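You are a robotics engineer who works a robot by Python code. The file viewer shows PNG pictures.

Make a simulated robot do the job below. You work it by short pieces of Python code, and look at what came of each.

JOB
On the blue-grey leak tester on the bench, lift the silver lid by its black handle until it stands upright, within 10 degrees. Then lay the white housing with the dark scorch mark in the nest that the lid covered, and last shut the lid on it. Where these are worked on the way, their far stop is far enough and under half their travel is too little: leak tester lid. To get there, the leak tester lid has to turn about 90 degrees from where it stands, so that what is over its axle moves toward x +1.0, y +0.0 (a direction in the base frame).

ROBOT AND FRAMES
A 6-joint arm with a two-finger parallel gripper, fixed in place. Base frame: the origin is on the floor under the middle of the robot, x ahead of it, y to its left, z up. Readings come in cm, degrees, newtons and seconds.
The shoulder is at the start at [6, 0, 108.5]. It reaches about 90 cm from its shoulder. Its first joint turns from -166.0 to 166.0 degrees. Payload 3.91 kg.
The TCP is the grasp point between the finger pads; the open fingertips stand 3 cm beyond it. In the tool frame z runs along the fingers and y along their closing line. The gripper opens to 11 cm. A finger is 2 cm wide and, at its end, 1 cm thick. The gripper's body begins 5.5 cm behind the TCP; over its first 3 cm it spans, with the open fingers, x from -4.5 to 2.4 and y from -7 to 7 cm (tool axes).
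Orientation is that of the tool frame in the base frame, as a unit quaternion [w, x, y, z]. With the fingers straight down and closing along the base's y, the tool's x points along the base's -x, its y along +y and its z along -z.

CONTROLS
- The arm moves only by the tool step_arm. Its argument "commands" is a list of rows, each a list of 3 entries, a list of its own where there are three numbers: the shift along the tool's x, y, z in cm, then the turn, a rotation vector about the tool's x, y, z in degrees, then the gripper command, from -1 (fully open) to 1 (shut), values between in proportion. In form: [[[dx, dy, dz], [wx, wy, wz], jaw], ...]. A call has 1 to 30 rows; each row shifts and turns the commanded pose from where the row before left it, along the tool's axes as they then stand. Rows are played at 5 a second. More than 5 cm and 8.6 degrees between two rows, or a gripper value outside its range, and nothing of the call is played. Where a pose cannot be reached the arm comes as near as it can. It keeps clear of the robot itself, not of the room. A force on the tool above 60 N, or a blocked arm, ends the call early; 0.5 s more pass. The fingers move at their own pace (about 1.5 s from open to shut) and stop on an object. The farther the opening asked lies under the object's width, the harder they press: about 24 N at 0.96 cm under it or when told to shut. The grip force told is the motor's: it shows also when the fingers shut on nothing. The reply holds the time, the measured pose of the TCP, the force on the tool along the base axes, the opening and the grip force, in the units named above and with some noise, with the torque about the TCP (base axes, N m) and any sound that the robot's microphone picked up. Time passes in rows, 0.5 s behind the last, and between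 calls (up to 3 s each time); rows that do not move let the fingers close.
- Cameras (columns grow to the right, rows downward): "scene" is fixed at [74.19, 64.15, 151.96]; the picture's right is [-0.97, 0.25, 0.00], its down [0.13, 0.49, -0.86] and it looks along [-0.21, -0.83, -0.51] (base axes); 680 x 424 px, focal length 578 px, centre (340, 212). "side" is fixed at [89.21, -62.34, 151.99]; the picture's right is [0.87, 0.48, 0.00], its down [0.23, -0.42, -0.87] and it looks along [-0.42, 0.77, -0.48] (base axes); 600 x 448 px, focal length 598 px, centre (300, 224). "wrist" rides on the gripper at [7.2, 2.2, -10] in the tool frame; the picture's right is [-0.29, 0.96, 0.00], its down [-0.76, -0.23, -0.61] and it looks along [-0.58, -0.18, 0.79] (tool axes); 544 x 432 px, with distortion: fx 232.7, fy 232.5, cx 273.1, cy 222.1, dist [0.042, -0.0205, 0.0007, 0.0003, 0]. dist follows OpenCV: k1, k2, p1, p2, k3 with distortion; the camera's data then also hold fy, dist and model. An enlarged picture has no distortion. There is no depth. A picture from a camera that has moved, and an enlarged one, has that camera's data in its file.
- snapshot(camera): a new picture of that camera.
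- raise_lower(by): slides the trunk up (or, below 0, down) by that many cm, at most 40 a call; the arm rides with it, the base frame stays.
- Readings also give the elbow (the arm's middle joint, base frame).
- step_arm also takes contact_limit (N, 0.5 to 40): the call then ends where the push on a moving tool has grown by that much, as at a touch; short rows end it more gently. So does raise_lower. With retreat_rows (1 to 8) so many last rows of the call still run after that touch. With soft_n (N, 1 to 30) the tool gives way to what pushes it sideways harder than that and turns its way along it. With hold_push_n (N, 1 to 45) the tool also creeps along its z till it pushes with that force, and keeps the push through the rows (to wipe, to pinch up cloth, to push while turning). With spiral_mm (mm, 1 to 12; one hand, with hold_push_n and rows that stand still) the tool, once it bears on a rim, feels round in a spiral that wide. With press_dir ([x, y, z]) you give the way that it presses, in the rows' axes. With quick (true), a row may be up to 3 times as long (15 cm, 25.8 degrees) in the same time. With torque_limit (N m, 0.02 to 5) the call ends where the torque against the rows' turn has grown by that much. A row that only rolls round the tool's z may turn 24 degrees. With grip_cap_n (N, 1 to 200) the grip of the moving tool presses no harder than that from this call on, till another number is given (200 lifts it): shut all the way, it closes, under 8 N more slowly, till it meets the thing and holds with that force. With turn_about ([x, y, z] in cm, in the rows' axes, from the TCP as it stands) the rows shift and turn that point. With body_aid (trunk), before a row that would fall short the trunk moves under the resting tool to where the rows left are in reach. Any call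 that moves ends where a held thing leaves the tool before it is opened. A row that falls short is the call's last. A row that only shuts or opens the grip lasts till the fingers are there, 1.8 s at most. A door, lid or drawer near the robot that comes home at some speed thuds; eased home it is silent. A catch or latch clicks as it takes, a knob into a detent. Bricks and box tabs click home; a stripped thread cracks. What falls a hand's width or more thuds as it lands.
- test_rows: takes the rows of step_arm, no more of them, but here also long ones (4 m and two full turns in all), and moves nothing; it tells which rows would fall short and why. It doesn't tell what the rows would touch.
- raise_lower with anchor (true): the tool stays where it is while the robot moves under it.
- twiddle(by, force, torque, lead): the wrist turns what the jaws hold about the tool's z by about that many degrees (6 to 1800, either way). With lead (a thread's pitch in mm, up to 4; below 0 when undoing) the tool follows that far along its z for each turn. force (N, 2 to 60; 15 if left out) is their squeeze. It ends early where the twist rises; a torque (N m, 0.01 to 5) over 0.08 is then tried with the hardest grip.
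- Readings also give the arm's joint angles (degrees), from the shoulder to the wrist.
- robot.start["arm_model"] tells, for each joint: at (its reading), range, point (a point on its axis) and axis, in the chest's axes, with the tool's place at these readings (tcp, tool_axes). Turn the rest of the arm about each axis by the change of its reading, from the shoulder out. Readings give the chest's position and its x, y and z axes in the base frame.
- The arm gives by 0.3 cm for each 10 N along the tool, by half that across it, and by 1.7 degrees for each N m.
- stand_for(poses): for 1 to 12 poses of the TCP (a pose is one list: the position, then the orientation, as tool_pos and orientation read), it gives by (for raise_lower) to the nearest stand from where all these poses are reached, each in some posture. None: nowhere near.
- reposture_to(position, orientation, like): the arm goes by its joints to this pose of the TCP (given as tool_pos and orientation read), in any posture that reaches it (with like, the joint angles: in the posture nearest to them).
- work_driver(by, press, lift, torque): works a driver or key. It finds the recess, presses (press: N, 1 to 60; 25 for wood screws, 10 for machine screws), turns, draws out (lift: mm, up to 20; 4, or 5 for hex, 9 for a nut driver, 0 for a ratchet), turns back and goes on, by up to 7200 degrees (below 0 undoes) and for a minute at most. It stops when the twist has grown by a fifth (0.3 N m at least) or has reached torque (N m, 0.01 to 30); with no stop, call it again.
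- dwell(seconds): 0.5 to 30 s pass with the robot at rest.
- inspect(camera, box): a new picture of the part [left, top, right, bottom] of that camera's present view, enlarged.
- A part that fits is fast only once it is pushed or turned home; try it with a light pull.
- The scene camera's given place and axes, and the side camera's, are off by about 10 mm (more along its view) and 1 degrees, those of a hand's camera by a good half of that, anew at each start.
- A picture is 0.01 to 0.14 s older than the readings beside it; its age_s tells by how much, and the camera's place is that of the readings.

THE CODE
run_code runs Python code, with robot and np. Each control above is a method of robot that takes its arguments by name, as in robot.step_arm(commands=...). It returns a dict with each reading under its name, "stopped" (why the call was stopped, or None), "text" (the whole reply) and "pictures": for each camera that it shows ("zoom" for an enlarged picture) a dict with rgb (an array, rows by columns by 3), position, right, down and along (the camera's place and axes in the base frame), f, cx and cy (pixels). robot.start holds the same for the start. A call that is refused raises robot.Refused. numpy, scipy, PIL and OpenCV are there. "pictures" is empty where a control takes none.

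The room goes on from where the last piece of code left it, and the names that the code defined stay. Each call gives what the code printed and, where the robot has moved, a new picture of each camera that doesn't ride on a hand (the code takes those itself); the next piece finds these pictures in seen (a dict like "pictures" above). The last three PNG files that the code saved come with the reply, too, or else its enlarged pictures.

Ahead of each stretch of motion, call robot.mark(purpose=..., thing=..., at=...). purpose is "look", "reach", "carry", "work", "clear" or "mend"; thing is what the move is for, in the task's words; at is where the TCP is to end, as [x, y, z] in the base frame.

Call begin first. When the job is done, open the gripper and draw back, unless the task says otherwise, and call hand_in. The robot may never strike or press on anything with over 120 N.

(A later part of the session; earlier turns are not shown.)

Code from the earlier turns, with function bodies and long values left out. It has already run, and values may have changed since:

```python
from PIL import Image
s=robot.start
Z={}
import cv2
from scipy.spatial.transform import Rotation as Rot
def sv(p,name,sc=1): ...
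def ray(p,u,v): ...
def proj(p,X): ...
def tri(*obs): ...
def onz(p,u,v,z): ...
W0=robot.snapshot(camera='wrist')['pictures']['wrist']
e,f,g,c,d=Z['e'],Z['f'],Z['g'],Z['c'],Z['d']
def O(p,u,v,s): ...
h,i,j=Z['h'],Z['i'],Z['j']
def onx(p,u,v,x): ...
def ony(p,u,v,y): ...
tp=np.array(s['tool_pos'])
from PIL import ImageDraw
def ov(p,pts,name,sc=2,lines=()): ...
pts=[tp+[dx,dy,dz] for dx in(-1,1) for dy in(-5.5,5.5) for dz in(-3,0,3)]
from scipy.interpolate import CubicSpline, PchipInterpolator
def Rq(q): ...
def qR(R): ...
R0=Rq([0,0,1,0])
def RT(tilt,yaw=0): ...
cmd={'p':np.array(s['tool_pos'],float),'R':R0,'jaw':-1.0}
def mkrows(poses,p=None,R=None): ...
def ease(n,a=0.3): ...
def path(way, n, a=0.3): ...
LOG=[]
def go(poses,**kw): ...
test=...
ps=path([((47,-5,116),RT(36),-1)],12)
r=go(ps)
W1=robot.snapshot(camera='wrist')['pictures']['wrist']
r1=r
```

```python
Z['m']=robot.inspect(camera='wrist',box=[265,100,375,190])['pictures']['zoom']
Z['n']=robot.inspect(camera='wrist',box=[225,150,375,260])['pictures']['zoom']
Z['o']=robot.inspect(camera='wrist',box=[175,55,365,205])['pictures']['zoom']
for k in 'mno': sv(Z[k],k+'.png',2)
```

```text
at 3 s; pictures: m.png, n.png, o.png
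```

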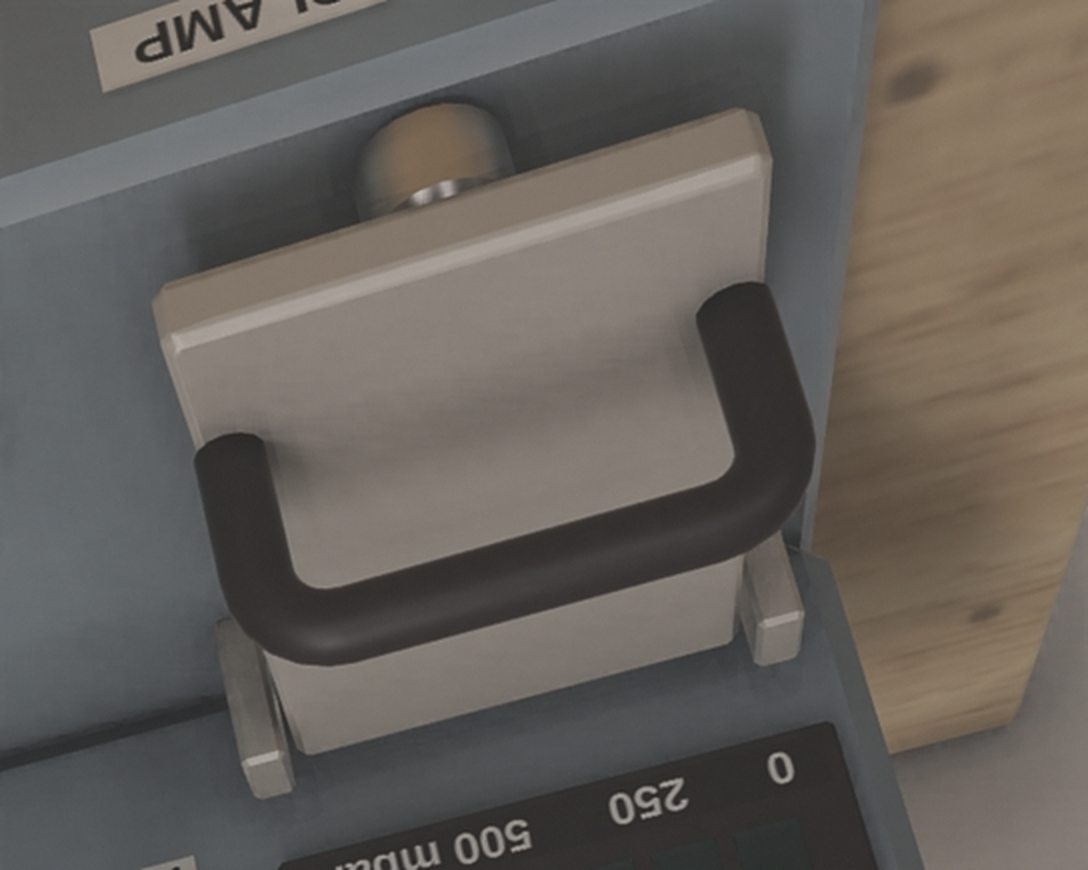

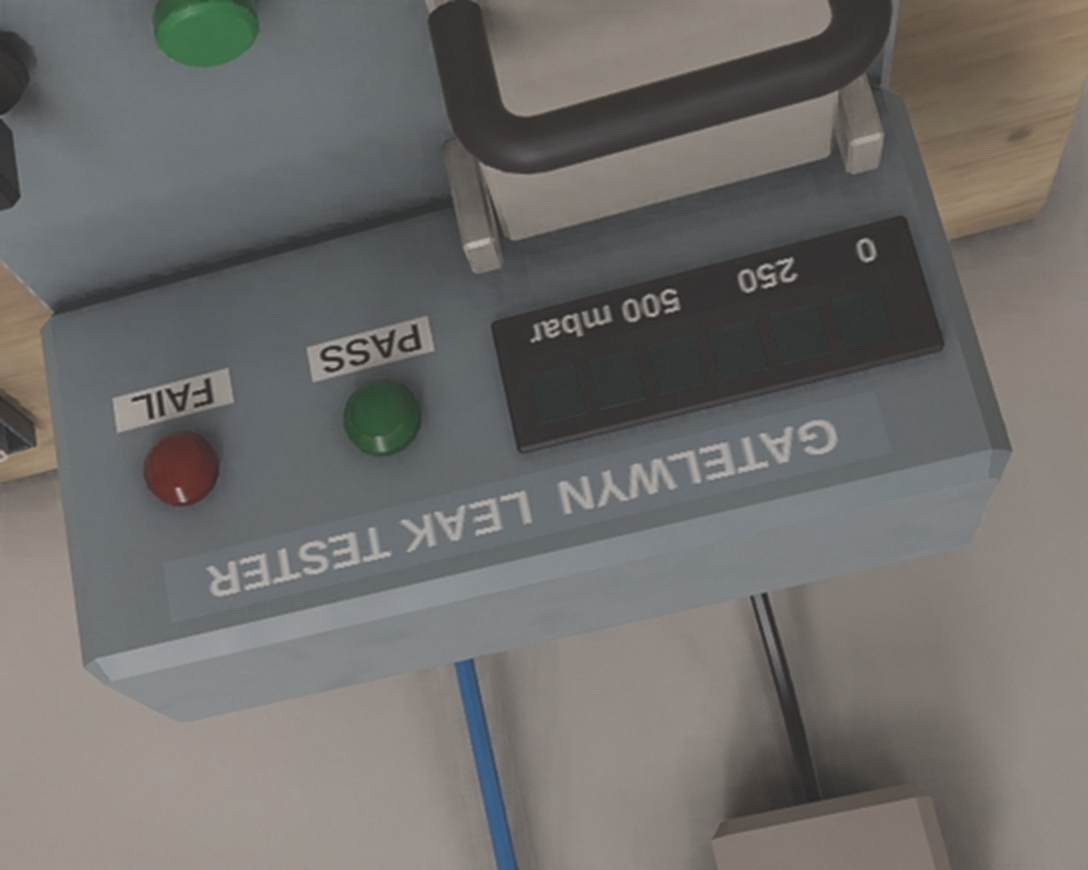

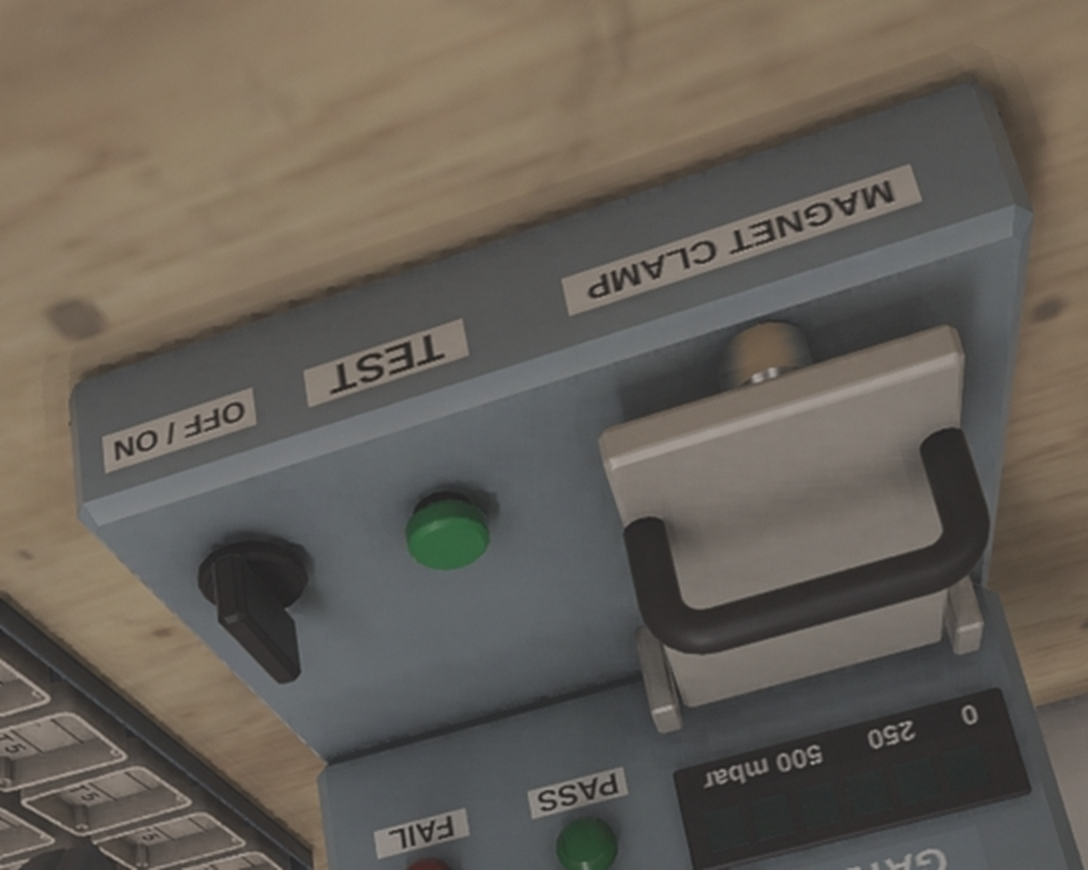

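```python
Z['p']=robot.inspect(camera='scene',box=[345,120,475,215])['pictures']['zoom']
Z['q']=robot.inspect(camera='side',box=[180,160,300,255])['pictures']['zoom']
T1=(np.array(r1['tool_pos']),Rq(r1['orientation']))
pts=[T1[0]+T1[1].apply([dx,dy,3]) for dx in(-1,1) for dy in(-5.5,5.5)]
for k in 'pq':
    ov(Z[k],pts,k+'.png');print([((proj(Z[k],X)+.5)*2).round(0) for X in pts])
```

```text
[array([373., 400.]), array([593., 711.]), array([462., 452.]), array([689., 766.])]
[array([453., 747.]), array([886., 418.]), array([359., 793.]), array([795., 464.])]
at 3 s; pictures: p.png, q.png
```

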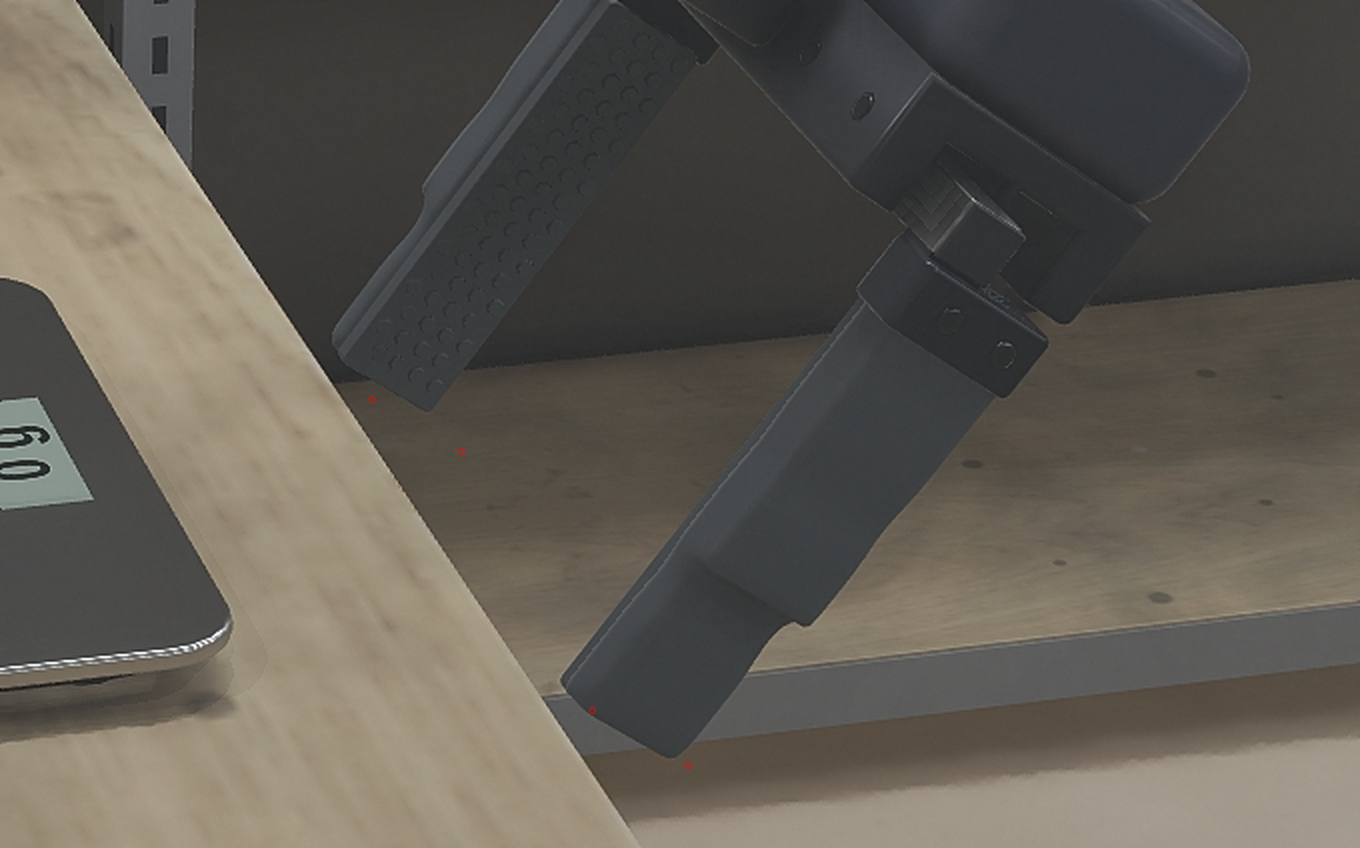

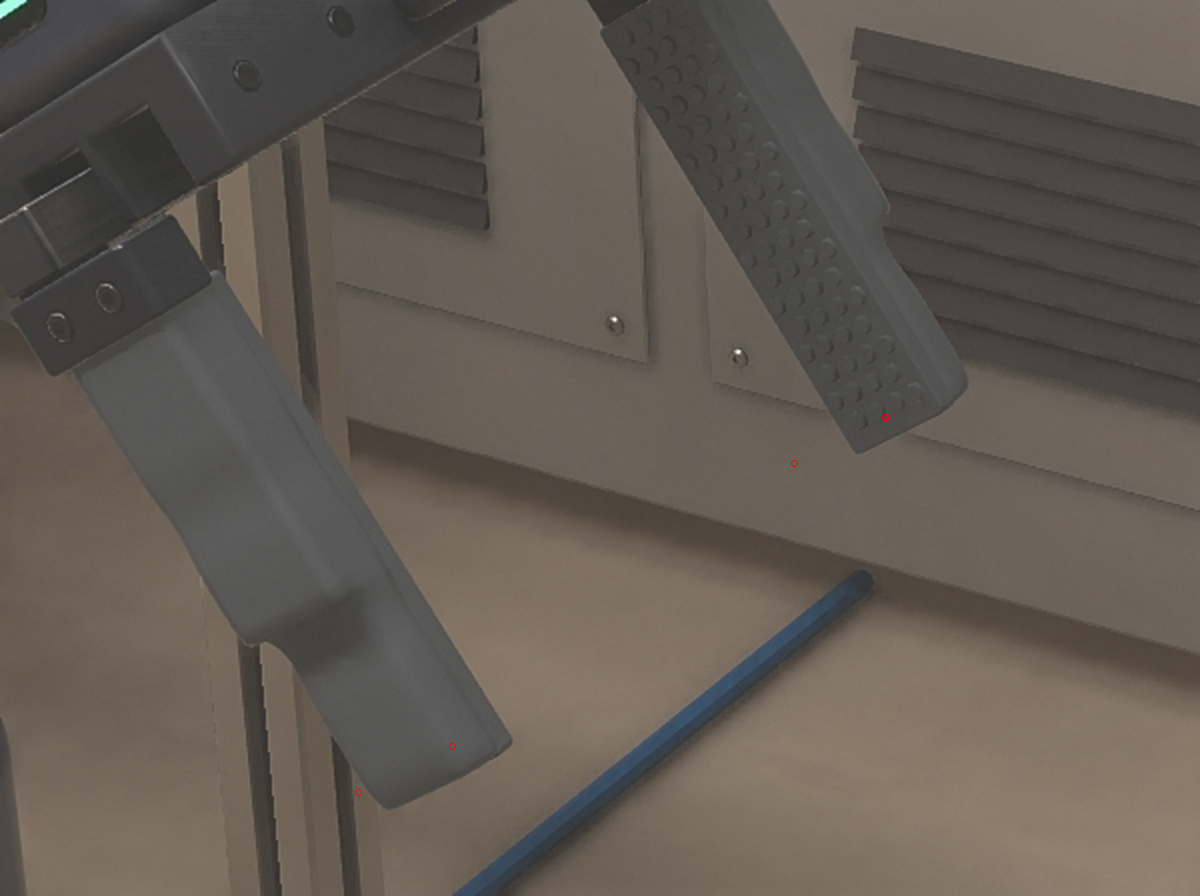

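```python
from scipy.optimize import least_squares
T0=(np.array(s['tool_pos']),Rq(s['orientation']))
CAM={k:'scene' for k in 'acehp'};CAM.update({k:'side' for k in 'bdfijq'});CAM.update({k:'wrist' for k in 'gklmno'})
SC={k:2 for k in Z};SC.update(a=1,b=1,c=1,d=1.5)
FO=[('k',T0,(1,1),365,175),('k',T0,(-1,1),372,443),('l',T0,(1,-1),641,147),('l',T0,(-1,-1),765,350),
('p',T1,(-1,-1),349,366),('p',T1,(1,-1),430,413),('p',T1,(-1,1),560,682),
('q',T1,(-1,1),941,411),('q',T1,(1,1),858,455),('q',T1,(-1,-1),513,742),
('j',T0,(-1,1),568,612),('j',T0,(1,1),513,601),('j',T0,(-1,-1),203,756)]
PO={
'lidFp':dict(e=(1122,497),f=(293,196),g=(790,403),m=(760,172)),
'lidFm':dict(e=(1040,184),f=(72,500),g=(333,502),m=(183,350)),
'green':dict(e=(816,112),f=(122,868),g=(66,610),n=(206,33),o=(447,541)),
'twFp':dict(h=(688,580),i=(657,56),n=(988,478)),
'twFm':dict(h=(712,67),i=(354,738),n=(107,681)),
'twBm':dict(h=(462,89),i=(731,872),n=(183,722)),
'twBp':dict(h=(381,617),i=(950,140),n=(972,543)),
'twFace_m':dict(i=(313,744),n=(101,659)),
'twFace_p':dict(h=(728,592),n=(992,449)),
'lidBm':dict(e=(248,295),m=(307,753)),
'bm_p':dict(e=(310,249),f=(873,796),m=(275,760)),
'bm_m':dict(e=(307,226),f=(857,826),m=(250,768)),
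'bp_m':dict(e=(329,626),f=(1063,408),m=(764,628)),
'bp_p':dict(e=(332,652),f=(1077,380),m=(797,621)),
'bm_back_p':dict(e=(215,263),m=(289,792)),
'bp_back_p':dict(e=(227,666),m=(795,657)),
'baseFp':dict(e=(1157,729),g=(839,277),o=(1012,236)),
'baseFm':dict(h=(1268,325),o=(100,526)),
'l1':dict(g=(244,298),o=(561,279),m=(90,31)),'l2':dict(g=(258,336),o=(570,316),m=(104,93)),'l3':dict(g=(715,236),o=(921,201)),'l4':dict(g=(694,200),o=(911,164)),
'h2mm':dict(c=(280,75),d=(112,517),k=(113,470)),'h2pm':dict(c=(191,100),d=(303,563),k=(149,580)),
'h2pp':dict(c=(250,187),d=(394,389),k=(340,505)),'h2mp':dict(c=(343,158),d=(208,348),k=(308,392)),
'knot':dict(e=(1059,95),o=(77,319)),
'knot2':dict(g=(885,417),m=(912,80)),
'hmm':dict(c=(368,268),d=(384,204)),'hpm':dict(c=(222,286),d=(604,293)),'hpp':dict(c=(245,368),d=(701,195)),'hmp':dict(c=(396,348),d=(481,109)),
}
def fix(p,cam,x):
    k={'scene':0,'side':6,'wrist':12}[cam];t=x[k:k+3];w=x[k+3:k+6]
    M=np.array([p['right'],p['down'],p['along']]).T
    M2=M@Rot.from_rotvec(w,degrees=True).as_matrix()
    q=dict(p);q['position']=np.array(p['position'])+M@t;q['right'],q['down'],q['along']=M2.T
    return q
def BA():
    names=list(PO)
    X0=np.array([tri(*[O(Z[k],*uv,SC[k]) for k,uv in PO[n].items()])[0] for n in names])
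    sig=np.array([.7,.7,1.2,.7,.7,.7]*2+[.4,.4,.7,.45,.45,.45]+[.1,.05,.05])
    def res(x,verbose=False):
        C={k:fix(Z[k],CAM[k],x) for k in CAM};out=list(x[:21]/sig)
        for k,T,(sx,sy),u,v in FO:
            X=T[0]+T[1].apply([sx*(0.97+x[18]),sy*(5.55+x[19]),3+x[20]])
            dist=np.linalg.norm(X-C[k]['position'])
            sg=np.hypot(2.5,0.04/dist*C[k]['f']*SC[k])
            r=((proj(C[k],X)+.5)*SC[k]-.5-[u,v]);out+=list(r/sg)
            if verbose:print('F',k,sx,sy,r.round(1))
        for n,X in zip(names,x[21:].reshape(-1,3)):
            rr={}
            for k,uv in PO[n].items():
                r=(proj(C[k],X)+.5)*SC[k]-.5-uv;out+=list(r/3.0);rr[k]=r.round(0).tolist()
            if verbose:print(n,X.round(2),rr)
        return np.array(out)
    o=least_squares(res,np.r_[np.zeros(21),X0.ravel()],loss='soft_l1')
    res(o.x,True);print(o.x[:18].reshape(3,6).round(2),o.x[18:21].round(2))
    cov=np.linalg.inv(o.jac.T@o.jac);print('sd',np.sqrt(np.diag(cov))[21:24].round(2))
    return o.x[:21],dict(zip(names,o.x[21:].reshape(-1,3)))
CAL,PT=BA()
```

```text
F k 1 1 [1.3 3.6]
F k -1 1 [1.6 1.7]
F l 1 -1 [ 1.4 -1.5]
F l -1 -1 [-1.1 -4.5]
F p -1 -1 [-3.  -1.9]
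F p 1 -1 [0.1 1.6]
F p -1 1 [-0.4 -1.4]
F q -1 1 [-1.6  2.9]
F q 1 1 [-3.3  1.2]
F q -1 -1 [-1.6  3.2]
F j -1 1 [ 1.  -1.1]
F j 1 1 [ 1.2 -2.3]
F j -1 -1 [ 2.7 -0.3]
lidFp [64.68  3.29 97.89] {'e': [1.0, 4.0], 'f': [-1.0, -0.0], 'g': [1.0, 1.0], 'm': [-1.0, 2.0]}
lidFm [64.69 -5.23 97.95] {'e': [0.0, 2.0], 'f': [0.0, -1.0], 'g': [2.0, -1.0], 'm': [-4.0, 1.0]}
green [ 68.   -10.49  96.32] {'e': [9.0, 0.0], 'f': [-1.0, 10.0], 'g': [3.0, 1.0], 'n': [1.0, 1.0], 'o': [2.0, 3.0]}
twFp [ 80.74   5.36 106.92] {'h': [4.0, -3.0], 'i': [8.0, 3.0], 'n': [2.0, -1.0]}
twFm [ 80.75 -19.28 106.92] {'h': [-6.0, -1.0], 'i': [-1.0, -1.0], 'n': [-0.0, -3.0]}
twBm [ 87.6  -19.19 107.08] {'h': [-0.0, -1.0], 'i': [-1.0, 1.0], 'n': [4.0, 1.0]}
twBp [ 87.43   5.44 106.95] {'h': [3.0, 5.0], 'i': [2.0, -2.0], 'n': [-7.0, 3.0]}
twFace_m [ 80.07 -19.3  106.44] {'i': [2.0, -2.0], 'n': [-6.0, -2.0]}
twFace_p [ 80.01   5.45 106.41] {'h': [0.0, 0.0], 'n': [-0.0, 0.0]}
lidBm [78.42 -5.29 97.97] {'e': [0.0, 1.0], 'm': [-0.0, 1.0]}
bm_p [77.35 -5.83 98.42] {'e': [-2.0, -2.0], 'f': [-1.0, 0.0], 'm': [2.0, -2.0]}
bm_m [77.35 -6.45 98.41] {'e': [-0.0, -0.0], 'f': [1.0, -2.0], 'm': [-3.0, -2.0]}
bp_m [77.34  3.8  98.33] {'e': [0.0, -0.0], 'f': [2.0, -2.0], 'm': [-2.0, -2.0]}
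bp_p [77.33  4.45 98.39] {'e': [-1.0, -1.0], 'f': [-0.0, -1.0], 'm': [-0.0, -2.0]}
bm_back_p [78.93 -5.81 98.4 ] {'e': [-1.0, -2.0], 'm': [1.0, -2.0]}
bp_back_p [78.89  4.49 98.43] {'e': [1.0, 1.0], 'm': [-0.0, 1.0]}
baseFp [64.61  5.39 94.84] {'e': [-2.0, -1.0], 'g': [0.0, -1.0], 'o': [0.0, -1.0]}
baseFm [ 64.59 -19.34  95.06] {'h': [1.0, 1.0], 'o': [-0.0, 1.0]}
l1 [63.89 -5.5  92.57] {'g': [1.0, 1.0], 'o': [0.0, 0.0], 'm': [-1.0, -1.0]}
l2 [64.07 -5.49 93.59] {'g': [1.0, 1.0], 'o': [-0.0, 0.0], 'm': [-1.0, -1.0]}
l3 [63.93  3.47 93.68] {'g': [-1.0, -0.0], 'o': [1.0, 1.0]}
l4 [63.93  3.5  92.51] {'g': [-0.0, -0.0], 'o': [1.0, 0.0]}
h2mm [51.65 -4.12 91.28] {'c': [2.0, 0.0], 'd': [-0.0, 0.0], 'k': [0.0, 1.0]}
h2pm [55.29 -3.51 91.32] {'c': [1.0, -0.0], 'd': [-0.0, 0.0], 'k': [1.0, 1.0]}
h2pp [54.41  1.51 91.29] {'c': [1.0, 1.0], 'd': [-0.0, -0.0], 'k': [-0.0, 1.0]}
h2mp [50.77  0.83 91.3 ] {'c': [0.0, 1.0], 'd': [0.0, -1.0], 'k': [-1.0, 0.0]}
knot [ 62.55 -18.41  90.06] {'e': [0.0, 0.0], 'o': [-0.0, 0.0]}
knot2 [73.95  8.53 89.98] {'g': [-1.0, -0.0], 'm': [1.0, 0.0]}
hmm [51.58  6.28 91.31] {'c': [-0.0, 0.0], 'd': [-0.0, -0.0]}
hpm [56.62  5.93 91.32] {'c': [1.0, -0.0], 'd': [0.0, 0.0]}
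hpp [56.89  9.64 91.28] {'c': [-1.0, 0.0], 'd': [-1.0, -0.0]}
hmp [51.81  9.97 91.3 ] {'c': [-0.0, 0.0], 'd': [-0.0, -0.0]}
[[ 0.82  0.21  0.22 -0.27 -0.16 -0.65]
 [-0.32 -0.66 -1.23 -0.5  -0.29 -0.11]
 [-0.5  -0.09  0.69 -0.13  0.1  -0.09]] [-0.02  0.01 -0.01]
sd [0.1  0.07 0.08]
at 3 s; pictures: none, as the robot has not moved
```

```python
def C(k): return fix(Z[k],CAM[k],CAL)
def OC(k,u,v): return O(C(k),u,v,SC[k])
def ldist(k,u,v,P,dirn):
    o,d=ray(*OC(k,u,v));n=np.cross(d,dirn);n/=np.linalg.norm(n);return abs((np.array(P)-o)@n)
legp=[('e',907,470),('e',980,470),('f',414,240),('f',488,240),('m',712,370),('m',788,350),('g',770,560),('g',826,545)]
legm=[('e',845,170),('f',215,520),('f',295,520),('m',207,520),('m',278,510),('g',350,650),('g',402,635)]
bar=[('f',333,196),('f',390,250),('e',867,190),('e',940,190),('m',520,541),('m',540,610),('g',620,656),('g',630,716)]
# refine outline points along the image gradient
def refine(k,u,v,dirv):
    im=cv2.resize(Z[k]['rgb'].astype(np.float32).mean(2),None,fx=SC[k],fy=SC[k],interpolation=cv2.INTER_CUBIC)
    from scipy.ndimage import map_coordinates,gaussian_filter
    im=gaussian_filter(im,1.5);t=np.arange(-12,12.1,.25);dv=np.array(dirv,float)
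    pr=map_coordinates(im,[v+t*dv[1],u+t*dv[0]],order=1);gq=np.abs(np.gradient(pr));tt=t[gq.argmax()]
    return (k,u+tt*dv[0],v+tt*dv[1])
legp=[refine(*x,(1,0)) for x in legp];legm=[refine(*x,(1,0)) for x in legm]
bar=[refine(*x,(1,0) if x[0] in 'ef' else (0,1)) for x in bar]
def rs(x):
    return [ldist(*q,(x[0],x[1],0),(0,0,1))-x[5] for q in legp]+[ldist(*q,(x[2],x[3],0),(0,0,1))-x[5] for q in legm]+[ldist(*q,((x[0]+x[2])/2,0,x[4]),(0,1,0))-x[5] for q in bar]
o=least_squares(rs,[67.6,3,67.6,-5,101.7,.6]);print(o.x.round(2),np.round(o.fun,2))
print('lid side +y',onx(*OC('m',771,158),64.7),'lid side -y',onx(*OC('m',153,301),64.7),onx(*OC('m',160,289),64.55),onx(*OC('m',745,110),64.55))
print('lid thickness',ony(*OC('e',700,563),3.43),ony(*OC('e',700,620),3.43))
print('screws',[onz(*OC('e',u,v),95.8) for u,v in ((535,680),(939,614))],[onz(*OC('f',u,v),95.8) for u,v in ((256,665),(672,819))])
```

```text
[ 67.55   3.02  67.48  -4.98 101.47   0.58] [ 0.01  0.01  0.03 -0.03 -0.01  0.01  0.    0.01 -0.14 -0.03  0.04  0.
  0.01  0.02 -0.02  0.01  0.02  0.06 -0.04  0.    0.01  0.01  0.02]
lid side +y [64.7   3.52 97.68] lid side -y [64.7  -5.46 96.97] [64.55 -5.31 96.92] [64.55  3.34 96.89]
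lid thickness [71.54  3.43 98.1 ] [71.63  3.43 96.91]
screws [array([74.33,  3.  , 95.8 ]), array([67.76,  2.96, 95.8 ])] [array([67.75, -5.  , 95.8 ]), array([74.36, -4.98, 95.8 ])]
at 3 s; pictures: none, as the robot has not moved
```

```python
H=np.array([78.1,-0.98,97.4]);gT=np.array([0.45,0,2.45])
def lidpt(al,r=10.58,n=2.73,y=0):
    a=np.radians(al);return H+np.array([-r*np.cos(a)+n*np.sin(a),y,r*np.sin(a)+n*np.cos(a)])
def tiltof(al): return 36-6*al/90
def arc(al,jw=1):
    R=RT(tiltof(al));return (lidpt(al)-R.apply(gT),R,jw)
pg,Rg,_=arc(0)
pre=pg-Rg.apply([0,0,5])
ps=path([(pre,Rg,-1),(pg,Rg,-1)],15,a=0.35)
print(pg,np.array([p[0] for p in ps]).round(1))
print(robot.test_rows(commands=mkrows(ps+[arc(a) for a in range(10,91,10)]))['text'])
robot.mark(purpose='reach',thing='black handle of the leak tester lid',at=[float(x) for x in pg])
r=go(ps)
Z['r']=robot.inspect(camera='scene',box=[220,240,330,345])['pictures']['zoom'];CAM['r']='scene';SC['r']=2
W2=robot.snapshot(camera='wrist')['pictures']['wrist']
def handle_lines(al):
    return [[lidpt(al,n=.53,y=4),lidpt(al,n=4.07,y=4),lidpt(al,n=4.07,y=-4),lidpt(al,n=.53,y=-4)],
            [lidpt(al,-.4,.53,4.3),lidpt(al,13.42,.53,4.27),lidpt(al,13.42,.53,-4.27),lidpt(al,-.4,.53,-4.3)]]
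def tips(r,gap=None):
    gp=r['opening']/2 if gap is None else gap
    return [np.array(r['tool_pos'])+Rq(r['orientation']).apply([dx,dy*gp,3]) for dx in(-1,1) for dy in(-1,1)]
ov(C('r'),tips(r),'r.png',2,handle_lines(0));ov(fix(W2,'wrist',CAL),tips(r),'w2.png',2,handle_lines(0))
```

```text
[ 66.44398378  -0.98       102.376595  ] [[ 47.5  -4.8 115.9]
 [ 48.4  -4.5 115.6]
 [ 49.8  -4.  115.2]
 [ 51.5  -3.5 114.6]
 [ 53.5  -2.8 113.7]
 [ 55.5  -2.3 112.6]
 [ 57.3  -1.8 111.5]
 [ 59.1  -1.4 110.2]
 [ 60.8  -1.2 108.9]
 [ 62.4  -1.  107.5]
 [ 63.8  -1.  106.1]
 [ 64.9  -1.  104.7]
 [ 65.7  -1.  103.6]
 [ 66.2  -1.  102.8]
 [ 66.4  -1.  102.4]]
every row is in reach
clock: 6.3
tool_pos: [66.61, -1.02, 102.17]
orientation: [0.308, -0.001, 0.951, -0.001]
wrist_force: [0.3, 0.2, -0.8]
torque: [0.01, 0.01, 0.02]
opening: 10.99
grip_force: 0.0
joint angles: [1.1, 39.8, 0.0, 80.7, 1.5, 23.5, -2.4]
elbow: [27.07, -0.55, 138.44]
joints allow a turn about the tool's z of: [170.0, -170.0]
trunk travel left (down, up): [-52.5, 6.5]
chest position: [0.08, 0.0, 108.53]
chest axes: [[1.0, 0.0, -0.0009], [0.0, 1.0, -0.0004], [0.0009, 0.0004, 1.0]]
err [ 0.17 -0.04 -0.21] [-0.14  0.11  0.07]
at 6 s; pictures: scene, side, r.png, w2.png
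```

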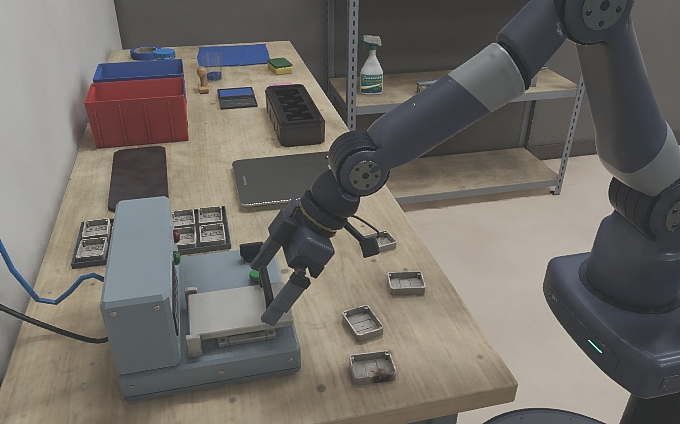

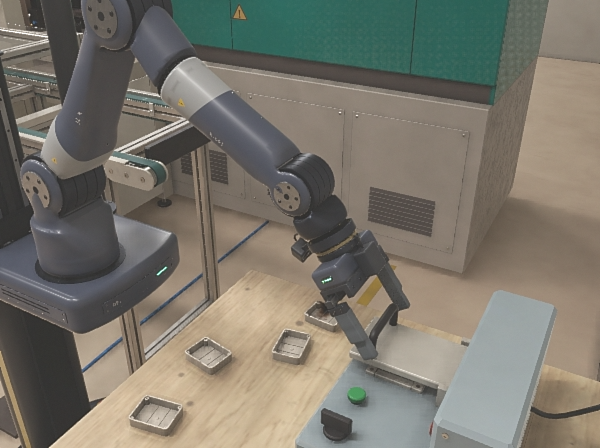

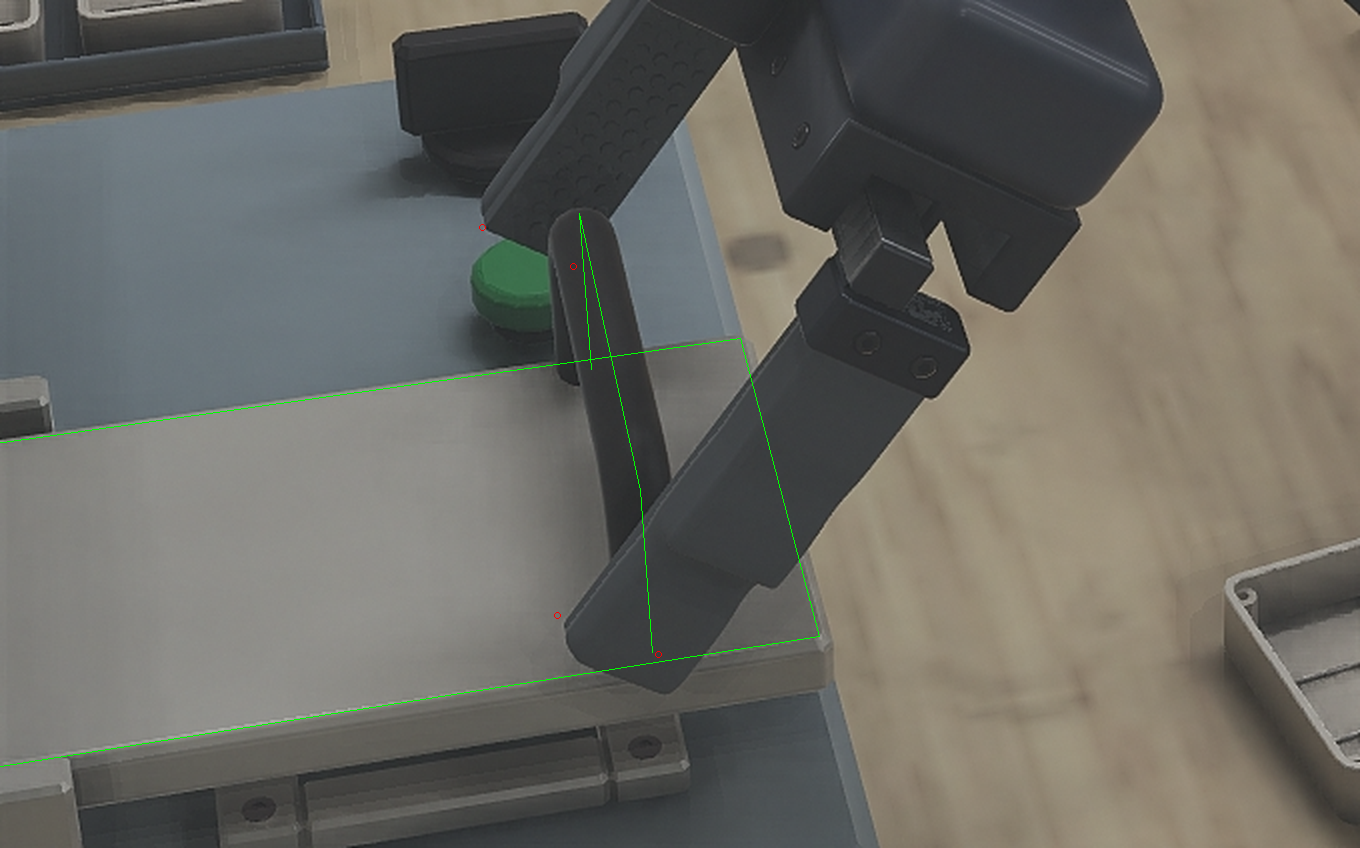

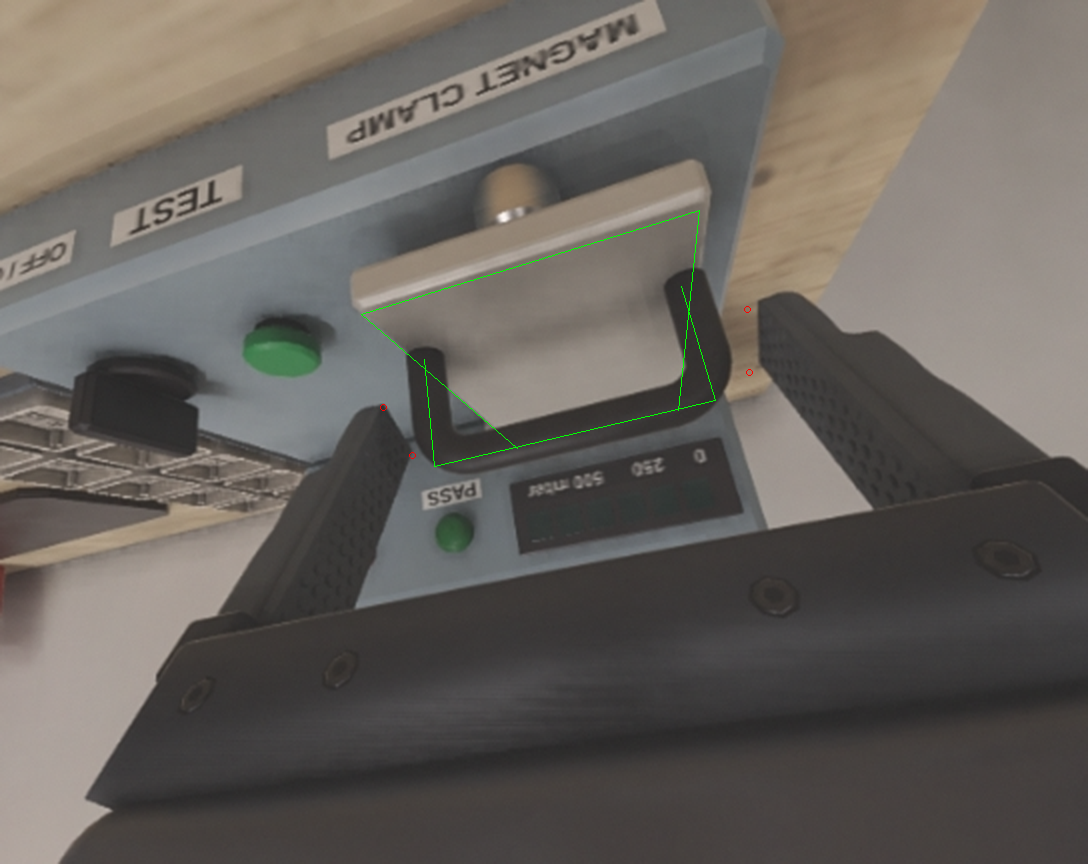

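```python
rr=robot.inspect(camera='wrist',box=[160,70,400,260]);print(rr['text']);Z['s']=rr['pictures']['zoom'];CAM['s']='wrist';SC['s']=2
print(Z['s']['position'],W2['position'],np.array(r['tool_pos'])+Rq(r['orientation']).apply([7.2,2.2,-10]), np.array(r1['tool_pos'])+Rq(r1['orientation']).apply([7.2,2.2,-10]),Z['m']['position'],W1['position'])
sv(Z['s'],'s.png',2)
for k in ('k','m','s'):
    M=np.array([Z[k]['right'],Z[k]['down'],Z[k]['along']]).T
    print(k,M.round(4).tolist())
```

```text
2.29 times; it has an f, cx and cy of its own
[ 54.83   1.27 105.86] [ 54.83   1.27 105.86] [ 54.91174958   1.17471773 106.04480984] [ 35.32439335  -2.76531342 119.7425477 ] [ 35.45  -2.79 119.71] [ 35.45  -2.79 119.71]
k [[0.2909, 0.759, 0.5825], [0.9568, -0.231, -0.1768], [0.0004, 0.6087, -0.7934]]
m [[0.2329, 0.2581, 0.9376], [0.9581, -0.2261, -0.1757], [0.1666, 0.9393, -0.3]]
s [[0.2342, 0.26, 0.9367], [0.9579, -0.2261, -0.1767], [0.1659, 0.9388, -0.3021]]
at 6 s; pictures: s.png
```

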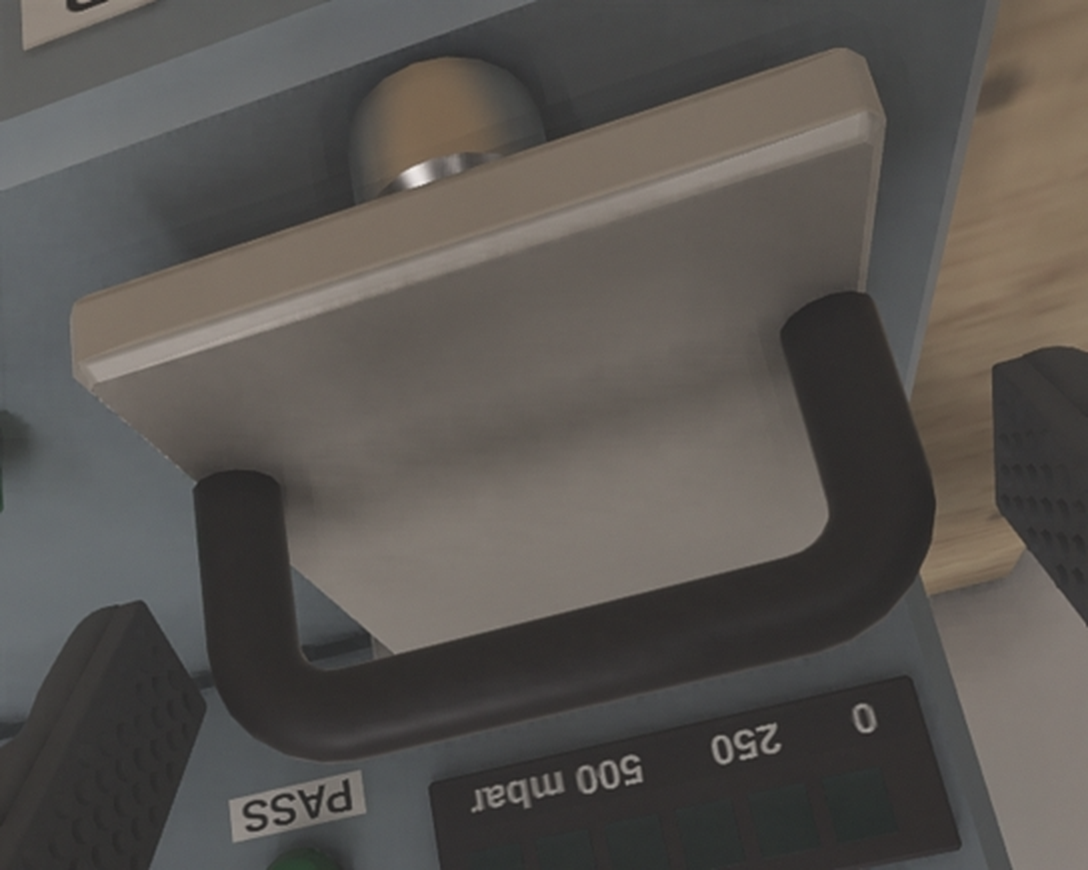

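```python
T2=(np.array(r['tool_pos']),Rq(r['orientation']))
# nominal mount
Mn=R0.inv().as_matrix()@np.array([W0['right'],W0['down'],W0['along']]).T
OFF=np.array([7.17,2.19,-10.0])
def tool_of(p):
    M=np.array([p['right'],p['down'],p['along']]).T
    R=Rot.from_matrix(M@Mn.T);return np.array(p['position'])-R.apply(OFF),R
for p,T in((W0,T0),(W1,T1),(W2,T2)): print(tool_of(p)[0].round(2),T[0])
VIEW={'g':0,'k':0,'l':0,'m':1,'n':1,'o':1,'s':2}
TT=[T0,T1,T2];TC=[tool_of(W0),tool_of(W1),tool_of(W2)]
FO2=[(k,0 if T is T0 else 1,sxy,u,v) for k,T,sxy,u,v in FO]+[('s',2,(1,1),993,366),('s',2,(-1,1),996,511),('s',2,(1,-1),142,599),('s',2,(-1,-1),207,707),('r',2,(-1,-1),484,230),('r',2,(-1,1),564,626)]
PO['lidFp']['s']=(870,141);PO['lidFm']['s']=(97,384);PO['l2']['s']=(24,50)
PO['lidFp']['r']=(818,637);PO['lidFm']['r']=(748,341)
PO['d1']=dict(m=(832,722),n=(904,217),s=(911,677));PO['d2']=dict(n=(492,323),s=(430,785));PO['d3']=dict(n=(944,347),s=(960,848))
PO['p1']=dict(n=(429,316),s=(360,771));PO['p2']=dict(n=(307,347),s=(229,799));PO['p3']=dict(n=(434,351),s=(367,813))
PO['green'].pop('e');PO['green'].pop('f')
def BA2(verbose=True):
    names=list(PO);nv=len(TT)
    X0=np.array([tri(*[OC(k,*uv) for k,uv in PO[n].items()])[0] for n in names])
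    sig=np.array([.7,.7,1.2,.7,.7,.7]*2+[.4,.4,.7,.45,.45,.45]+[.1,.05,.05]);n0=21+6*nv
    def res(x,verbose=False):
        dv=x[21:n0].reshape(nv,6);out=list(x[:21]/sig)
        TP=[(TC[i][0]+dv[i,:3],Rot.from_rotvec(dv[i,3:],degrees=True)*TC[i][1]) for i in range(nv)]
        for i in range(nv): out+=list(dv[i,:3]/0.1)+list((TP[i][0]-TT[i][0])/0.1)+list(dv[i,3:]/0.1)
        Cc={}
        for k in CAM:
            p=Z[k]
            if CAM[k]=='wrist':
                if k not in VIEW: continue
                P,R=TP[VIEW[k]];p=dict(p);p['position']=P+R.apply(OFF);p['right'],p['down'],p['along']=(R.as_matrix()@Mn).T
            Cc[k]=fix(p,CAM[k],x)
        for k,i,(sx,sy),u,v in FO2:
            X=TP[i][0]+TP[i][1].apply([sx*(0.97+x[18]),sy*(5.55+x[19]),3+x[20]])
            sg=np.hypot(2.5,0.03/np.linalg.norm(X-Cc[k]['position'])*Cc[k]['f']*SC[k])
            q=((proj(Cc[k],X)+.5)*SC[k]-.5-[u,v]);out+=list(q/sg)
            if verbose and np.abs(q).max()>3:print('F',k,sx,sy,q.round(1))
        for n,X in zip(names,x[n0:].reshape(-1,3)):
            rr={}
            for k,uv in PO[n].items():
                q=(proj(Cc[k],X)+.5)*SC[k]-.5-uv;out+=list(q/3.0)
                if np.abs(q).max()>3: rr[k]=q.round(0).tolist()
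            if verbose:print(n,X.round(2),rr)
        if verbose: return Cc,TP
        return np.array(out)
    o=least_squares(res,np.r_[CAL,np.zeros(6*nv),X0.ravel()],loss='soft_l1')
    Cc,TP=res(o.x,True);print(o.x[:18].reshape(3,6).round(2),o.x[18:21].round(2));print([t[0].round(2) for t in TP])
    return o.x[:21],dict(zip(names,o.x[n0:].reshape(-1,3))),Cc,TP
CAL,PT,CC,TP=BA2()
def C(k): return CC[k] if k in CC else fix(Z[k],CAM[k],CAL)
legp+=[refine('s',805,430,(1,0)),refine('s',910,400,(1,0))];legm+=[refine('s',200,570,(1,0)),refine('s',290,570,(1,0))];bar+=[refine('s',560,611,(0,1)),refine('s',580,711,(0,1))]
legm=[q for q in legm if q[0]!='e']
o=least_squares(rs,[67.6,3,67.6,-5,101.7,.6]);print(o.x.round(2),np.round(o.fun,2))
```

```text
[ 28.92 -15.01 129.48] [ 28.92 -14.9  129.65]
[ 47.13  -4.97 115.83] [ 47.03  -4.96 115.89]
[ 66.5   -0.92 101.95] [ 66.61  -1.02 102.17]
F p -1 -1 [-3.4 -3.2]
F s -1 1 [ 1.  -4.7]
lidFp [64.66  3.22 97.83] {'e': [1.0, 3.0]}
lidFm [64.65 -5.25 97.86] {'r': [-7.0, -2.0]}
green [ 68.07 -10.58  96.05] {}
twFp [ 80.72   5.25 106.8 ] {'h': [4.0, -3.0], 'i': [7.0, 4.0]}
twFm [ 80.71 -19.35 106.75] {'h': [-6.0, -1.0]}
twBm [ 87.56 -19.25 106.89] {'n': [6.0, 1.0]}
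twBp [ 87.41   5.33 106.82] {'h': [3.0, 5.0], 'n': [-6.0, 3.0]}
twFace_m [ 80.03 -19.34 106.25] {'n': [-4.0, -1.0]}
twFace_p [ 80.     5.34 106.28] {}
lidBm [78.38 -5.37 97.82] {}
bm_p [77.31 -5.89 98.29] {'m': [3.0, -1.0]}
bm_m [77.31 -6.5  98.29] {}
bp_m [77.3   3.73 98.23] {}
bp_p [77.3   4.38 98.29] {}
bm_back_p [78.89 -5.89 98.26] {}
bp_back_p [78.86  4.4  98.31] {}
baseFp [64.59  5.34 94.77] {}
baseFm [ 64.56 -19.39  94.9 ] {}
l1 [63.84 -5.54 92.47] {}
l2 [64.   -5.54 93.52] {}
l3 [63.88  3.41 93.63] {}
l4 [63.88  3.45 92.46] {}
h2mm [51.61 -4.13 91.24] {}
h2pm [55.26 -3.53 91.27] {}
h2pp [54.38  1.49 91.25] {}
h2mp [50.74  0.82 91.27] {}
knot [ 62.5  -18.45  89.92] {}
knot2 [73.98  8.5  89.84] {}
hmm [51.56  6.26 91.3 ] {}
hpm [56.59  5.9  91.29] {}
hpp [56.86  9.61 91.25] {}
hmp [51.79  9.94 91.29] {}
d1 [79.95  4.94 99.36] {}
d2 [79.87 -6.48 99.39] {}
d3 [ 79.96   4.92 103.27] {}
p1 [79.87 -8.2  98.67] {}
p2 [ 80.05 -11.85  98.57] {}
p3 [80.13 -8.26 99.67] {}
[[ 0.71  0.09  0.39 -0.38 -0.1  -0.76]
 [-0.32 -0.32 -1.17 -0.32 -0.3  -0.  ]
 [-0.6  -0.14  0.85 -0.01  0.09  0.03]] [-0.02  0.01 -0.  ]
[array([ 28.93, -14.94, 129.58]), array([ 47.07,  -4.96, 115.86]), array([ 66.56,  -0.99, 102.03])]
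[ 67.51   2.94  67.51  -5.04 101.35   0.58] [ 0.02 -0.    0.01 -0.01 -0.01 -0.   -0.02  0.01  0.01 -0.01  0.01 -0.01
  0.01 -0.   -0.   -0.   -0.02  0.    0.03 -0.01  0.04 -0.02  0.   -0.
 -0.01  0.02  0.   -0.03]
at 6 s; pictures: none, as the robot has not moved
```

```python
H=np.array([78.08,-1.05,97.3])
BIAS=TP[2][0]-cmd['p'];print(BIAS)
def arcb(al,jw=1):
    p,R,_=arc(al);return (p-BIAS,R,jw)
robot.mark(purpose='reach',thing='black handle of the leak tester lid',at=[float(x) for x in arc(0)[0]])
r=go([arcb(0,-0.85),arcb(0,1),arcb(0,1),arcb(0,1)],grip_cap_n=18)
def wsnap(box=None):
    p=(robot.snapshot(camera='wrist')['pictures']['wrist'] if box is None else robot.inspect(camera='wrist',box=box)['pictures']['zoom'])
    return p
def now(r):
    p=wsnap();t,R=tool_of(p);P=(t+np.array(r['tool_pos']))/2
    print('tcp cam',t.round(2),'read',r['tool_pos'],'cmd',cmd['p'].round(2),'bias',(P-cmd['p']).round(2));return P,R,p
P,R,p=now(r)
ov(fix(wsnap([160,70,400,260]),'wrist',CAL),[],'w3.png',2,handle_lines(0))
```

```text
[ 0.11408637 -0.01005767 -0.34983934]
clock: 8.0
tool_pos: [66.43, -1.01, 102.33]
orientation: [0.307, 0.001, 0.952, 0.001]
wrist_force: [0.1, 2.7, -0.3]
mean force: [0.76, 1.02, 0.1]
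torque: [-0.37, 0.01, -0.38]
opening: 9.05
grip_force: 16.4
joint angles: [1.3, 39.4, 0.0, 80.8, 2.4, 23.9, -3.1]
elbow: [26.97, -0.7, 138.43]
joints allow a turn about the tool's z of: [170.0, -170.0]
trunk travel left (down, up): [-52.5, 6.5]
chest position: [0.09, 0.02, 108.53]
chest axes: [[1.0, 0.0, -0.001], [0.0, 1.0, -0.0005], [0.001, 0.0005, 1.0]]
err [ 0.12  0.03 -0.3 ] [ 0.14  0.25 -0.07]
tcp cam [ 66.45  -1.06 102.29] read [66.43, -1.01, 102.33] cmd [ 66.31  -1.04 102.63] bias [ 0.13  0.01 -0.32]
at 8 s; pictures: scene, side, w3.png
```

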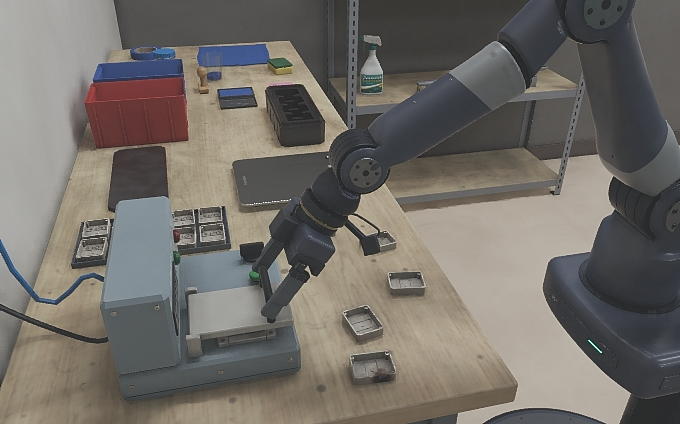

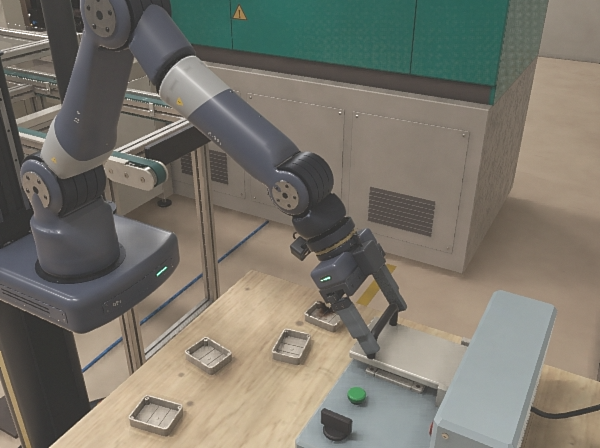

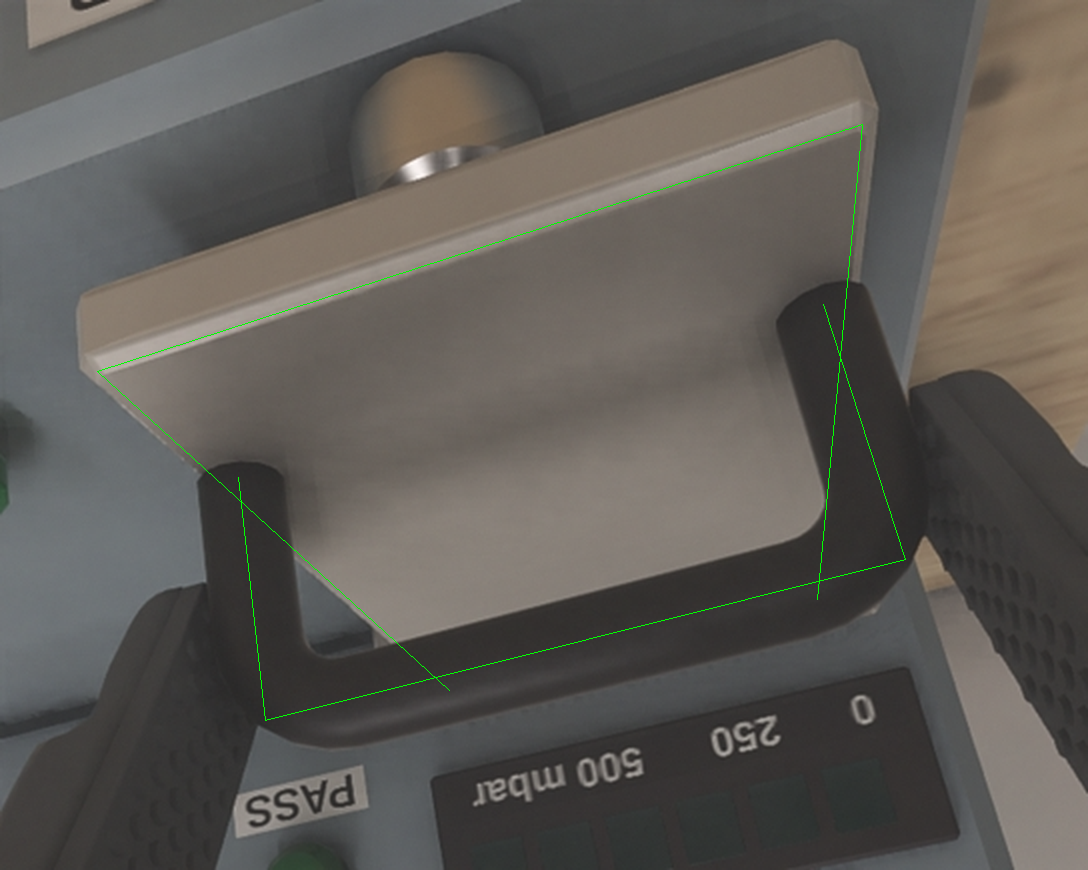

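```python
als=[1,2.5,4.5,7,10,14,19,25,31,37,43,49,54,58,60]
robot.mark(purpose='work',thing='leak tester lid, lifted by its black handle',at=[float(x) for x in arc(90)[0]])
r=go([arcb(a) for a in als])
P,R,p=now(r)
Z['t']=robot.inspect(camera='scene',box=[160,220,310,360])['pictures']['zoom'];CAM['t']='scene';SC['t']=2
ov(C('t'),[P+R.apply(gT+[0,4.55,0])],'t.png',2,handle_lines(60))
ov(fix(wsnap([140,40,420,300]),'wrist',CAL),[],'w3.png',2,handle_lines(60))
```

```text
clock: 11.3
tool_pos: [73.95, -1.0, 110.61]
orientation: [0.275, -0.001, 0.961, 0.001]
wrist_force: [-5.4, 3.2, 4.0]
torque: [0.06, 0.19, 0.05]
opening: 9.04
grip_force: 16.5
joint angles: [1.1, 46.2, 0.0, 52.1, 1.0, 49.7, -1.7]
elbow: [30.09, -0.48, 135.59]
joints allow a turn about the tool's z of: [170.0, -170.0]
trunk travel left (down, up): [-52.5, 6.5]
chest position: [0.03, 0.03, 108.54]
chest axes: [[1.0, 0.0, -0.0004], [0.0, 1.0, -0.0006], [0.0004, 0.0006, 1.0]]
err [-0.17  0.04  0.12] [0.08 0.06 0.14]
tcp cam [ 74.01  -0.99 110.67] read [73.95, -1.0, 110.61] cmd [ 74.12  -1.04 110.49] bias [-0.14  0.05  0.15]
at 11 s; pictures: scene, side, t.png, w3.png
```

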